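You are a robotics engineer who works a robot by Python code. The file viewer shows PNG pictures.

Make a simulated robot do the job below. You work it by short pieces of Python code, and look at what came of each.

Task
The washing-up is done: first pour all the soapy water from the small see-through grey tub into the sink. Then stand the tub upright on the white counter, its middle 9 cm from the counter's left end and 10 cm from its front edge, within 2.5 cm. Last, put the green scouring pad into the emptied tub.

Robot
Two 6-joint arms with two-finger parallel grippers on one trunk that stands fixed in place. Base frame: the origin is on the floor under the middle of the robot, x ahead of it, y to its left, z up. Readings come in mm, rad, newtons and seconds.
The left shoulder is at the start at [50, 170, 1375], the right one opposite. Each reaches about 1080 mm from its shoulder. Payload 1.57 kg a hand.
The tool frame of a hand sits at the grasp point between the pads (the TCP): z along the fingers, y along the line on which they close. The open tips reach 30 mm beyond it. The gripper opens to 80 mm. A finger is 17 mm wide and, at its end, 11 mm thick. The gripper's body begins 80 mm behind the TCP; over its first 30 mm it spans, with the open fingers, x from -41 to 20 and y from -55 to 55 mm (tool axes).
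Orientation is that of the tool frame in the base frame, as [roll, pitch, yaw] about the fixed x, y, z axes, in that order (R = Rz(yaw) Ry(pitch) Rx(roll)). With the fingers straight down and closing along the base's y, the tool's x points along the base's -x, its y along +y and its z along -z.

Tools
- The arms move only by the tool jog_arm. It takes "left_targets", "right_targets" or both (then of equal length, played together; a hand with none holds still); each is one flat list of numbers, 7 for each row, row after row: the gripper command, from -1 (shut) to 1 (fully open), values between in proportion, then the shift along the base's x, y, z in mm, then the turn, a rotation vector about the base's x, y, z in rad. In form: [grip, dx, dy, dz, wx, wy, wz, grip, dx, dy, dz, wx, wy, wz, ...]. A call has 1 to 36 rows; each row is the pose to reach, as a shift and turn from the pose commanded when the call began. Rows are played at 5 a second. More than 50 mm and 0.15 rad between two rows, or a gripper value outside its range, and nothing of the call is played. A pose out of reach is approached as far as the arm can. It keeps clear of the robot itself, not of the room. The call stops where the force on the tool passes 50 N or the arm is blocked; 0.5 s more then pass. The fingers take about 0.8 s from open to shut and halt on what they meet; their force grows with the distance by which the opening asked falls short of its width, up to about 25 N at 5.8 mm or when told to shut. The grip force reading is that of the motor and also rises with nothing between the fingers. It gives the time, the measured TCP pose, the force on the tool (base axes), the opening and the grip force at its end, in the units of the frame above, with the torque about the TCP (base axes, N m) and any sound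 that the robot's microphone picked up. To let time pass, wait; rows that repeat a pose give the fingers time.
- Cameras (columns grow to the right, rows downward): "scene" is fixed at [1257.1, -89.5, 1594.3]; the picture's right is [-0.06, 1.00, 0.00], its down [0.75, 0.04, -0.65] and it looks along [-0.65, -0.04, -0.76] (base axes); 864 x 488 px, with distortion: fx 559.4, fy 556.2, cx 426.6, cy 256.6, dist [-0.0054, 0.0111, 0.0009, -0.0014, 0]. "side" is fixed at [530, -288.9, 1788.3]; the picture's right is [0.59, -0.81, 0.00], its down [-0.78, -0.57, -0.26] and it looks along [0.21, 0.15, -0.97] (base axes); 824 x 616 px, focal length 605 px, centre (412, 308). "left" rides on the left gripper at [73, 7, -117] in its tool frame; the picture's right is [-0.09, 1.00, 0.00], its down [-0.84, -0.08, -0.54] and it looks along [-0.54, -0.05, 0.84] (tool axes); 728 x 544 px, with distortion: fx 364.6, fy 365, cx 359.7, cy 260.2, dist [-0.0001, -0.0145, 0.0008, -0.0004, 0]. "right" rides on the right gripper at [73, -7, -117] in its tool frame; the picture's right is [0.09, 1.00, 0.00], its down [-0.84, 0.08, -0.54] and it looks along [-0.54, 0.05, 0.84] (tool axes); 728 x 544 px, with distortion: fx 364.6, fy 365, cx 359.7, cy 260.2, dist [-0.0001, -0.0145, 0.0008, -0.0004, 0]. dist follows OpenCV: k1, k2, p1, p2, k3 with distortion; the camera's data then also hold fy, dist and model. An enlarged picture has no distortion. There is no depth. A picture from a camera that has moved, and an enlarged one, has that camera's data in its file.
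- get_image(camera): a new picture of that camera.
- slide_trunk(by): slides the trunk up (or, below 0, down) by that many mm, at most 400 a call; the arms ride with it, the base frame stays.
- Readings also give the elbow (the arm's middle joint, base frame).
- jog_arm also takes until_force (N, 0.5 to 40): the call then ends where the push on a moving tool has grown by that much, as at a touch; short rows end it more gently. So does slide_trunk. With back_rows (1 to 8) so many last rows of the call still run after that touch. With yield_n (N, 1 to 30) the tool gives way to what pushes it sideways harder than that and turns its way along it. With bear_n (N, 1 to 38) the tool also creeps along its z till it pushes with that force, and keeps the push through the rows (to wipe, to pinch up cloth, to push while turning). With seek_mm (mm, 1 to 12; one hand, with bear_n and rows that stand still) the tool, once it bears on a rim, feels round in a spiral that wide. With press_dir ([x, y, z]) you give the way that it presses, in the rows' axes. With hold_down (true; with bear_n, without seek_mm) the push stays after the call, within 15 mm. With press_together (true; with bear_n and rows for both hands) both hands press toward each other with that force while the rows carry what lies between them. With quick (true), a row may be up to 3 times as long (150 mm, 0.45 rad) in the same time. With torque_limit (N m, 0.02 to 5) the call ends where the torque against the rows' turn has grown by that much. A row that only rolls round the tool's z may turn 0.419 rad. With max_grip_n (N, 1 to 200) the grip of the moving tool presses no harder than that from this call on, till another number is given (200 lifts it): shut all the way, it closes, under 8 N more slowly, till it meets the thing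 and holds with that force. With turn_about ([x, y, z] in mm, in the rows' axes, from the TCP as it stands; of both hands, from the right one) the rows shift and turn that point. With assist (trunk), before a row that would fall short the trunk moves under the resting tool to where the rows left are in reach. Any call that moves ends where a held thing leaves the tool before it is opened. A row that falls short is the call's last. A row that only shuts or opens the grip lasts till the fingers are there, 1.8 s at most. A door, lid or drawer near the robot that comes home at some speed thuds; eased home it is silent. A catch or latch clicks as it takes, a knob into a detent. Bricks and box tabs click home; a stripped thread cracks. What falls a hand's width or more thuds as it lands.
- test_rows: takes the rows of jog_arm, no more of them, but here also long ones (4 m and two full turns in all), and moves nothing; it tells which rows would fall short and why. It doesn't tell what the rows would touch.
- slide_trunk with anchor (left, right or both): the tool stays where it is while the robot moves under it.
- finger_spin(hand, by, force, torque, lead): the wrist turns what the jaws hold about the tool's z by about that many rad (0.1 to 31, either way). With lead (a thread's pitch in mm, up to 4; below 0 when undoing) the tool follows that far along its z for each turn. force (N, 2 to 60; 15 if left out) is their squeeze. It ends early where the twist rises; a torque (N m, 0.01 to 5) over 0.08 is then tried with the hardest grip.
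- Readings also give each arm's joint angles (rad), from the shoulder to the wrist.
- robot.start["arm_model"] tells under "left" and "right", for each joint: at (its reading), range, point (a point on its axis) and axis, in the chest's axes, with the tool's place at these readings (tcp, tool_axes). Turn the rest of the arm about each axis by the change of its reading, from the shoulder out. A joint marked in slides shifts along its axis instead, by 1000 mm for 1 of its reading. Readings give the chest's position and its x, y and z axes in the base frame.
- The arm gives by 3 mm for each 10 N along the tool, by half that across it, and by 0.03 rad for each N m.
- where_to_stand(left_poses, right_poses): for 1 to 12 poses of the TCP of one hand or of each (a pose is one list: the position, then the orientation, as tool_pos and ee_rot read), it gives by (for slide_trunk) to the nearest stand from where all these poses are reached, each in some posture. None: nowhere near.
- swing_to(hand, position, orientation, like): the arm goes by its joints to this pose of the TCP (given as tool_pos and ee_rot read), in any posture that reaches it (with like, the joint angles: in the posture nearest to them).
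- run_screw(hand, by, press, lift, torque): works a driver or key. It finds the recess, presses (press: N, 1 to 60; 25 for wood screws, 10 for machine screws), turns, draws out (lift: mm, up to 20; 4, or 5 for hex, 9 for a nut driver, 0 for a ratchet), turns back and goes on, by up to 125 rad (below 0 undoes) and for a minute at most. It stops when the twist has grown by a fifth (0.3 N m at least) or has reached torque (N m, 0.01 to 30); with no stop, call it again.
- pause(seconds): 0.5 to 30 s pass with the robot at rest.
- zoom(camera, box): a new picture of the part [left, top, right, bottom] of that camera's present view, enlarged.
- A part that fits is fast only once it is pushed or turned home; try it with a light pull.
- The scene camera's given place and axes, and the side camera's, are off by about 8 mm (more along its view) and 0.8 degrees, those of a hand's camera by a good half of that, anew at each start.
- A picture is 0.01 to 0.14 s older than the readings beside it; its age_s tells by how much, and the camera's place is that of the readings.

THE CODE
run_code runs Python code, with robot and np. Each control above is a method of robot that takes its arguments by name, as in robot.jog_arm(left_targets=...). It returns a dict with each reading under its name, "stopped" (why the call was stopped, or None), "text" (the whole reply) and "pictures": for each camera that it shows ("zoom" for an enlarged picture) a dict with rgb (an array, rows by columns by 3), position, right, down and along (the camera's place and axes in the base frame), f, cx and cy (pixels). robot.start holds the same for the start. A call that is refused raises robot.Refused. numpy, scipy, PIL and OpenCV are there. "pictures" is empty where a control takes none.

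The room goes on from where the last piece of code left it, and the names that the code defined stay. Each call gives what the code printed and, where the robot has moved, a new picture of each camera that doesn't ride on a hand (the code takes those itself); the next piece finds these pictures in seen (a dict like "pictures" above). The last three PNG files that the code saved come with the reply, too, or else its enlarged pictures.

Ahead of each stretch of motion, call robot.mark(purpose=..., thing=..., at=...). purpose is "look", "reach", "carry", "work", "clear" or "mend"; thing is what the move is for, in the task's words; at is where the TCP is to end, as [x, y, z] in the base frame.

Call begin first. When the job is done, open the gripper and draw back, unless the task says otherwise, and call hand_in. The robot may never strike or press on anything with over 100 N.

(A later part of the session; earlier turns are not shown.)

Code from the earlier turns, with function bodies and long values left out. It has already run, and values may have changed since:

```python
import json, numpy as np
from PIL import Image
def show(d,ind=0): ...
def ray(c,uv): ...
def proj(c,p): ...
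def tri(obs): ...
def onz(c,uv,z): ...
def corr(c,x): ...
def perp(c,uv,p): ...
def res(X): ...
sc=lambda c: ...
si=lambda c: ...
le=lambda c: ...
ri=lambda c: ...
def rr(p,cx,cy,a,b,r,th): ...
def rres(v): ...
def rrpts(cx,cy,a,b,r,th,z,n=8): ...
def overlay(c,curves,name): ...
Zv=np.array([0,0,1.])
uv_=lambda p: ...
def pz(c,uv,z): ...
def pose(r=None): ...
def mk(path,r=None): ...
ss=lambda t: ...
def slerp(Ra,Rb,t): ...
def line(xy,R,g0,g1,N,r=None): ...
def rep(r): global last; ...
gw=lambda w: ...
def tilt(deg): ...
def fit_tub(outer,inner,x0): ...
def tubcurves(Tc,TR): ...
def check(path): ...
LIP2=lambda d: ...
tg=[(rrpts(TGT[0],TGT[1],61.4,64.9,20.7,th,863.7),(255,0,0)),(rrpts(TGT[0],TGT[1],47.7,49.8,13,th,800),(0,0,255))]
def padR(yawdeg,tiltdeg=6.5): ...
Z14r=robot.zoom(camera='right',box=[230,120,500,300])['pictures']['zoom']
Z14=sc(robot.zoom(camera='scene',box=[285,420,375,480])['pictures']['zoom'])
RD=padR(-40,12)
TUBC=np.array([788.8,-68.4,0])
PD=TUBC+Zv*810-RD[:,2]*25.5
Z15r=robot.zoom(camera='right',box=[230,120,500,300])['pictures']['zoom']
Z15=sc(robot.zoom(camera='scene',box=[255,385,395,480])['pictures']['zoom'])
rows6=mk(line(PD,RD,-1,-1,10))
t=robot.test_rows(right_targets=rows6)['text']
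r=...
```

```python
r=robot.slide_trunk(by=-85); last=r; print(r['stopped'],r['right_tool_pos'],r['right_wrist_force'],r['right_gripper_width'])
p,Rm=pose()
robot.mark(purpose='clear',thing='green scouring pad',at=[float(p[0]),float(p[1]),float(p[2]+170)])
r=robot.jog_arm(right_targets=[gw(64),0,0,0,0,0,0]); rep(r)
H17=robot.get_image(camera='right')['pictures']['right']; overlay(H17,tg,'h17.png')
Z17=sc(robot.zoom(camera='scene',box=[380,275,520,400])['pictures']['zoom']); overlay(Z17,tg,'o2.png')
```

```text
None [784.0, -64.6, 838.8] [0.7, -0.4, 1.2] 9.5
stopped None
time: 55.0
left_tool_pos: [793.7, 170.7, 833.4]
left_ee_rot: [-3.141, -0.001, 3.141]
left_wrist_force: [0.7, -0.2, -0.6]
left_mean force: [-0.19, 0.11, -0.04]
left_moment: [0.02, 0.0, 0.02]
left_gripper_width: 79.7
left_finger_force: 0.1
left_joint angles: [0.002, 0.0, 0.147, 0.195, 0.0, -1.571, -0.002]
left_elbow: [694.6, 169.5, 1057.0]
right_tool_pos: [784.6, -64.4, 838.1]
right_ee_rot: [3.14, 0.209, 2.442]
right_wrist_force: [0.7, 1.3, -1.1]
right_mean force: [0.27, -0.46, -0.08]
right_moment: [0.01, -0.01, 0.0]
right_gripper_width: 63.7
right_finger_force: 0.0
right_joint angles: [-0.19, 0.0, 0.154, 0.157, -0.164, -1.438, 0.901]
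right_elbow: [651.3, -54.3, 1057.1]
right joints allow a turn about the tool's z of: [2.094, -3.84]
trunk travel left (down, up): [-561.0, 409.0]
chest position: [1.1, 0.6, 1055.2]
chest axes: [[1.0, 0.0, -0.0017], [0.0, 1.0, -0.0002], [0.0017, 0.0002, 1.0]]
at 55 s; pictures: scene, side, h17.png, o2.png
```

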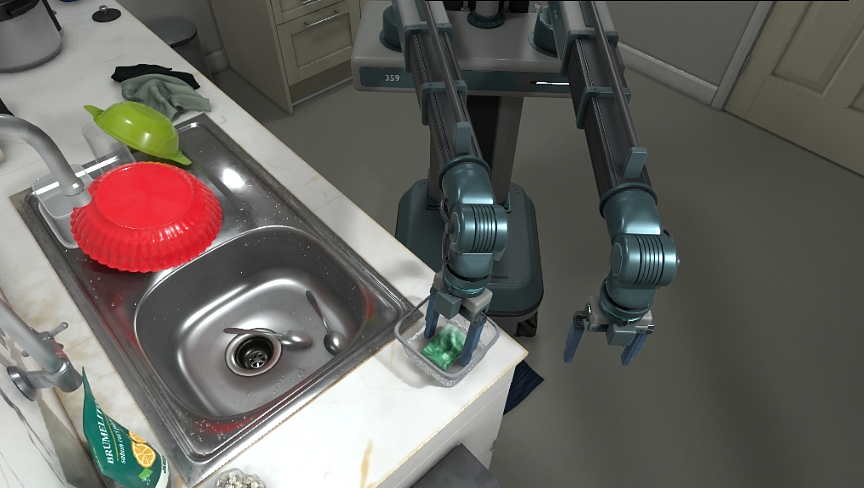

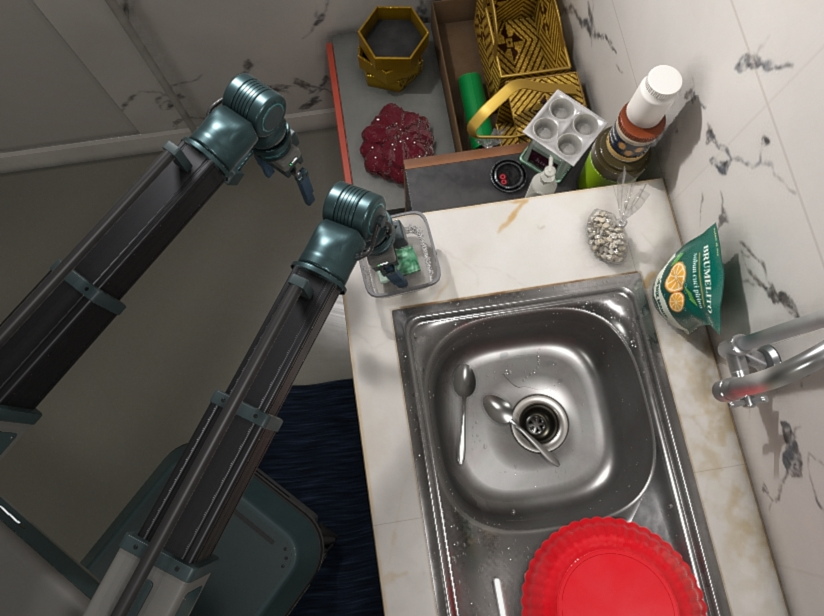

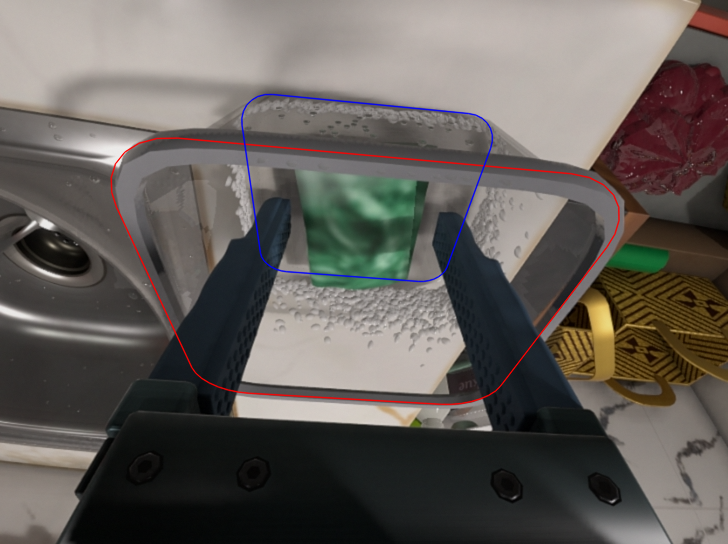

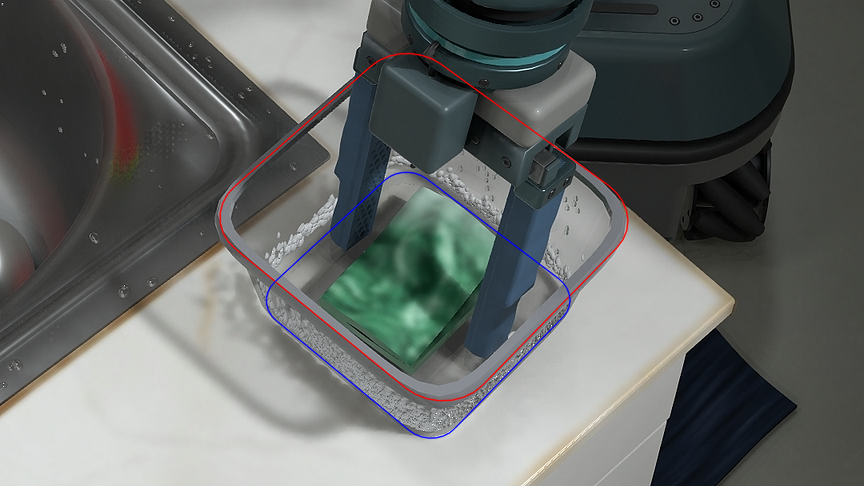

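```python
r=robot.slide_trunk(by=170); rep(r)
Z18=sc(robot.zoom(camera='scene',box=[380,275,540,400])['pictures']['zoom']); overlay(Z18,tg,'o1.png')
Z18s=si(robot.zoom(camera='side',box=[325,185,465,325])['pictures']['zoom']); overlay(Z18s,tg,'o2.png')
H18=robot.get_image(camera='right')['pictures']['right']; overlay(H18,tg,'o3.png')
```

```text
stopped None
time: 57.5
left_tool_pos: [793.7, 171.8, 1004.2]
left_ee_rot: [-3.141, -0.001, 3.141]
left_wrist_force: [-0.5, 0.4, 0.8]
left_moment: [0.03, 0.04, 0.03]
left_gripper_width: 79.7
left_finger_force: 0.1
left_joint angles: [0.002, 0.0, 0.147, 0.195, 0.0, -1.571, -0.002]
left_elbow: [694.1, 170.6, 1225.4]
right_tool_pos: [784.4, -64.2, 1009.4]
right_ee_rot: [3.14, 0.207, 2.442]
right_wrist_force: [0.0, 0.0, 0.2]
right_moment: [-0.01, -0.01, -0.01]
right_gripper_width: 63.7
right_finger_force: 0.1
right_joint angles: [-0.19, 0.0, 0.154, 0.157, -0.164, -1.44, 0.901]
right_elbow: [649.6, -55.8, 1224.4]
trunk travel left (down, up): [-731.0, 239.0]
chest position: [2.7, -0.5, 1225.2]
chest axes: [[1.0, 0.0, -0.0018], [0.0, 1.0, -0.0002], [0.0018, 0.0002, 1.0]]
at 58 s; pictures: scene, side, o1.png, o2.png, o3.png
```

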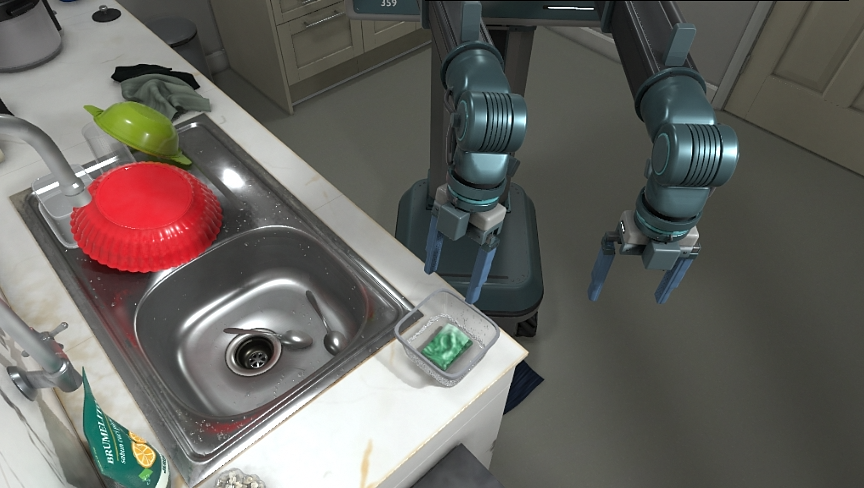

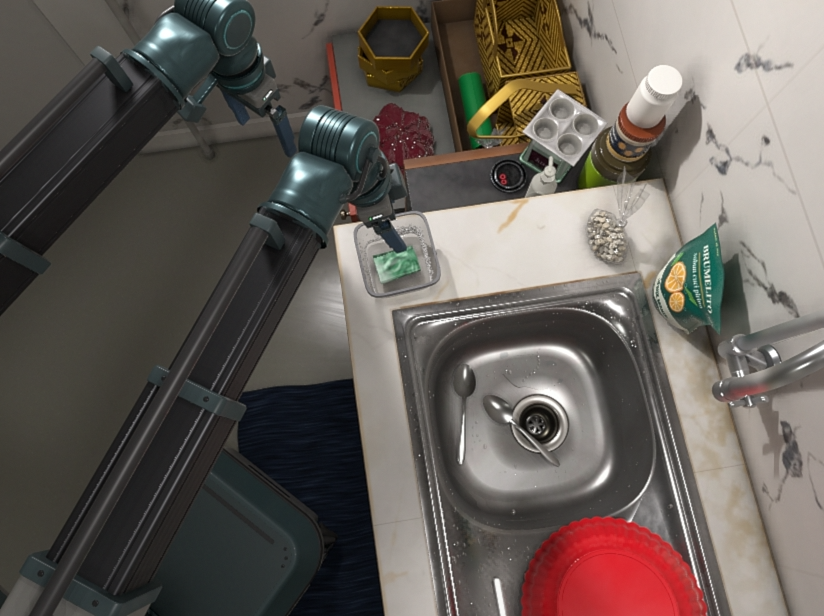

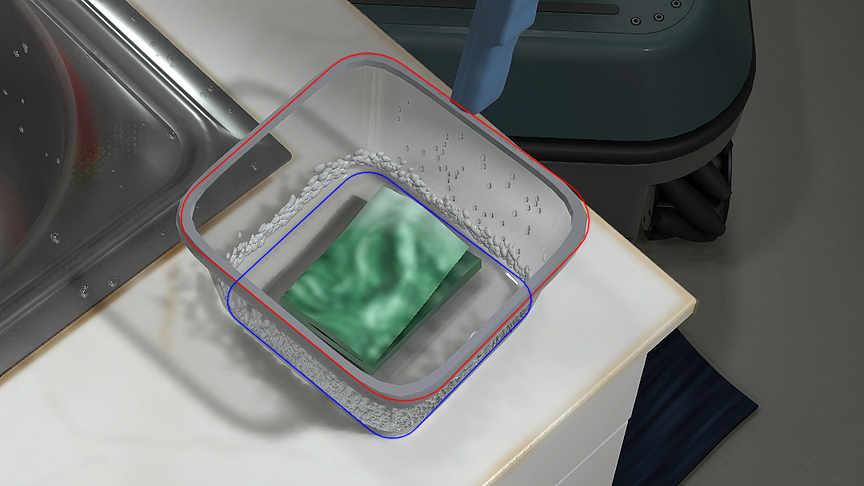

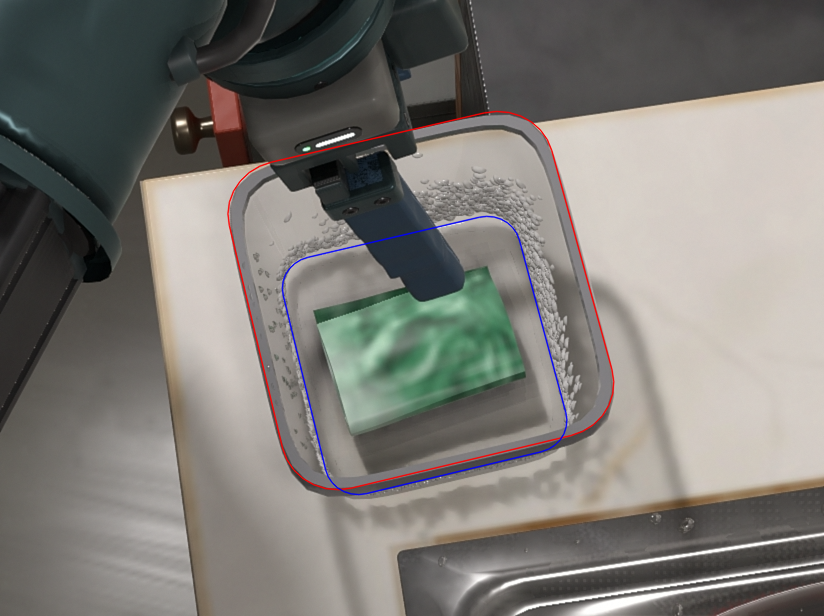

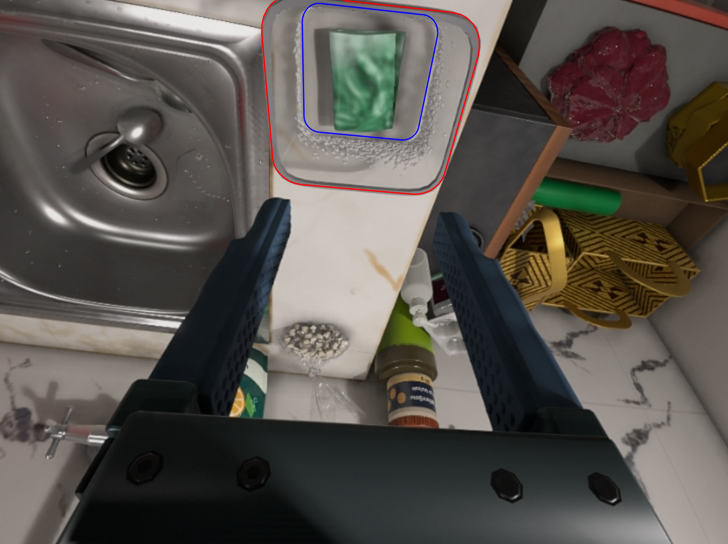

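Request:
hand_in()

```text
Handed in.
```

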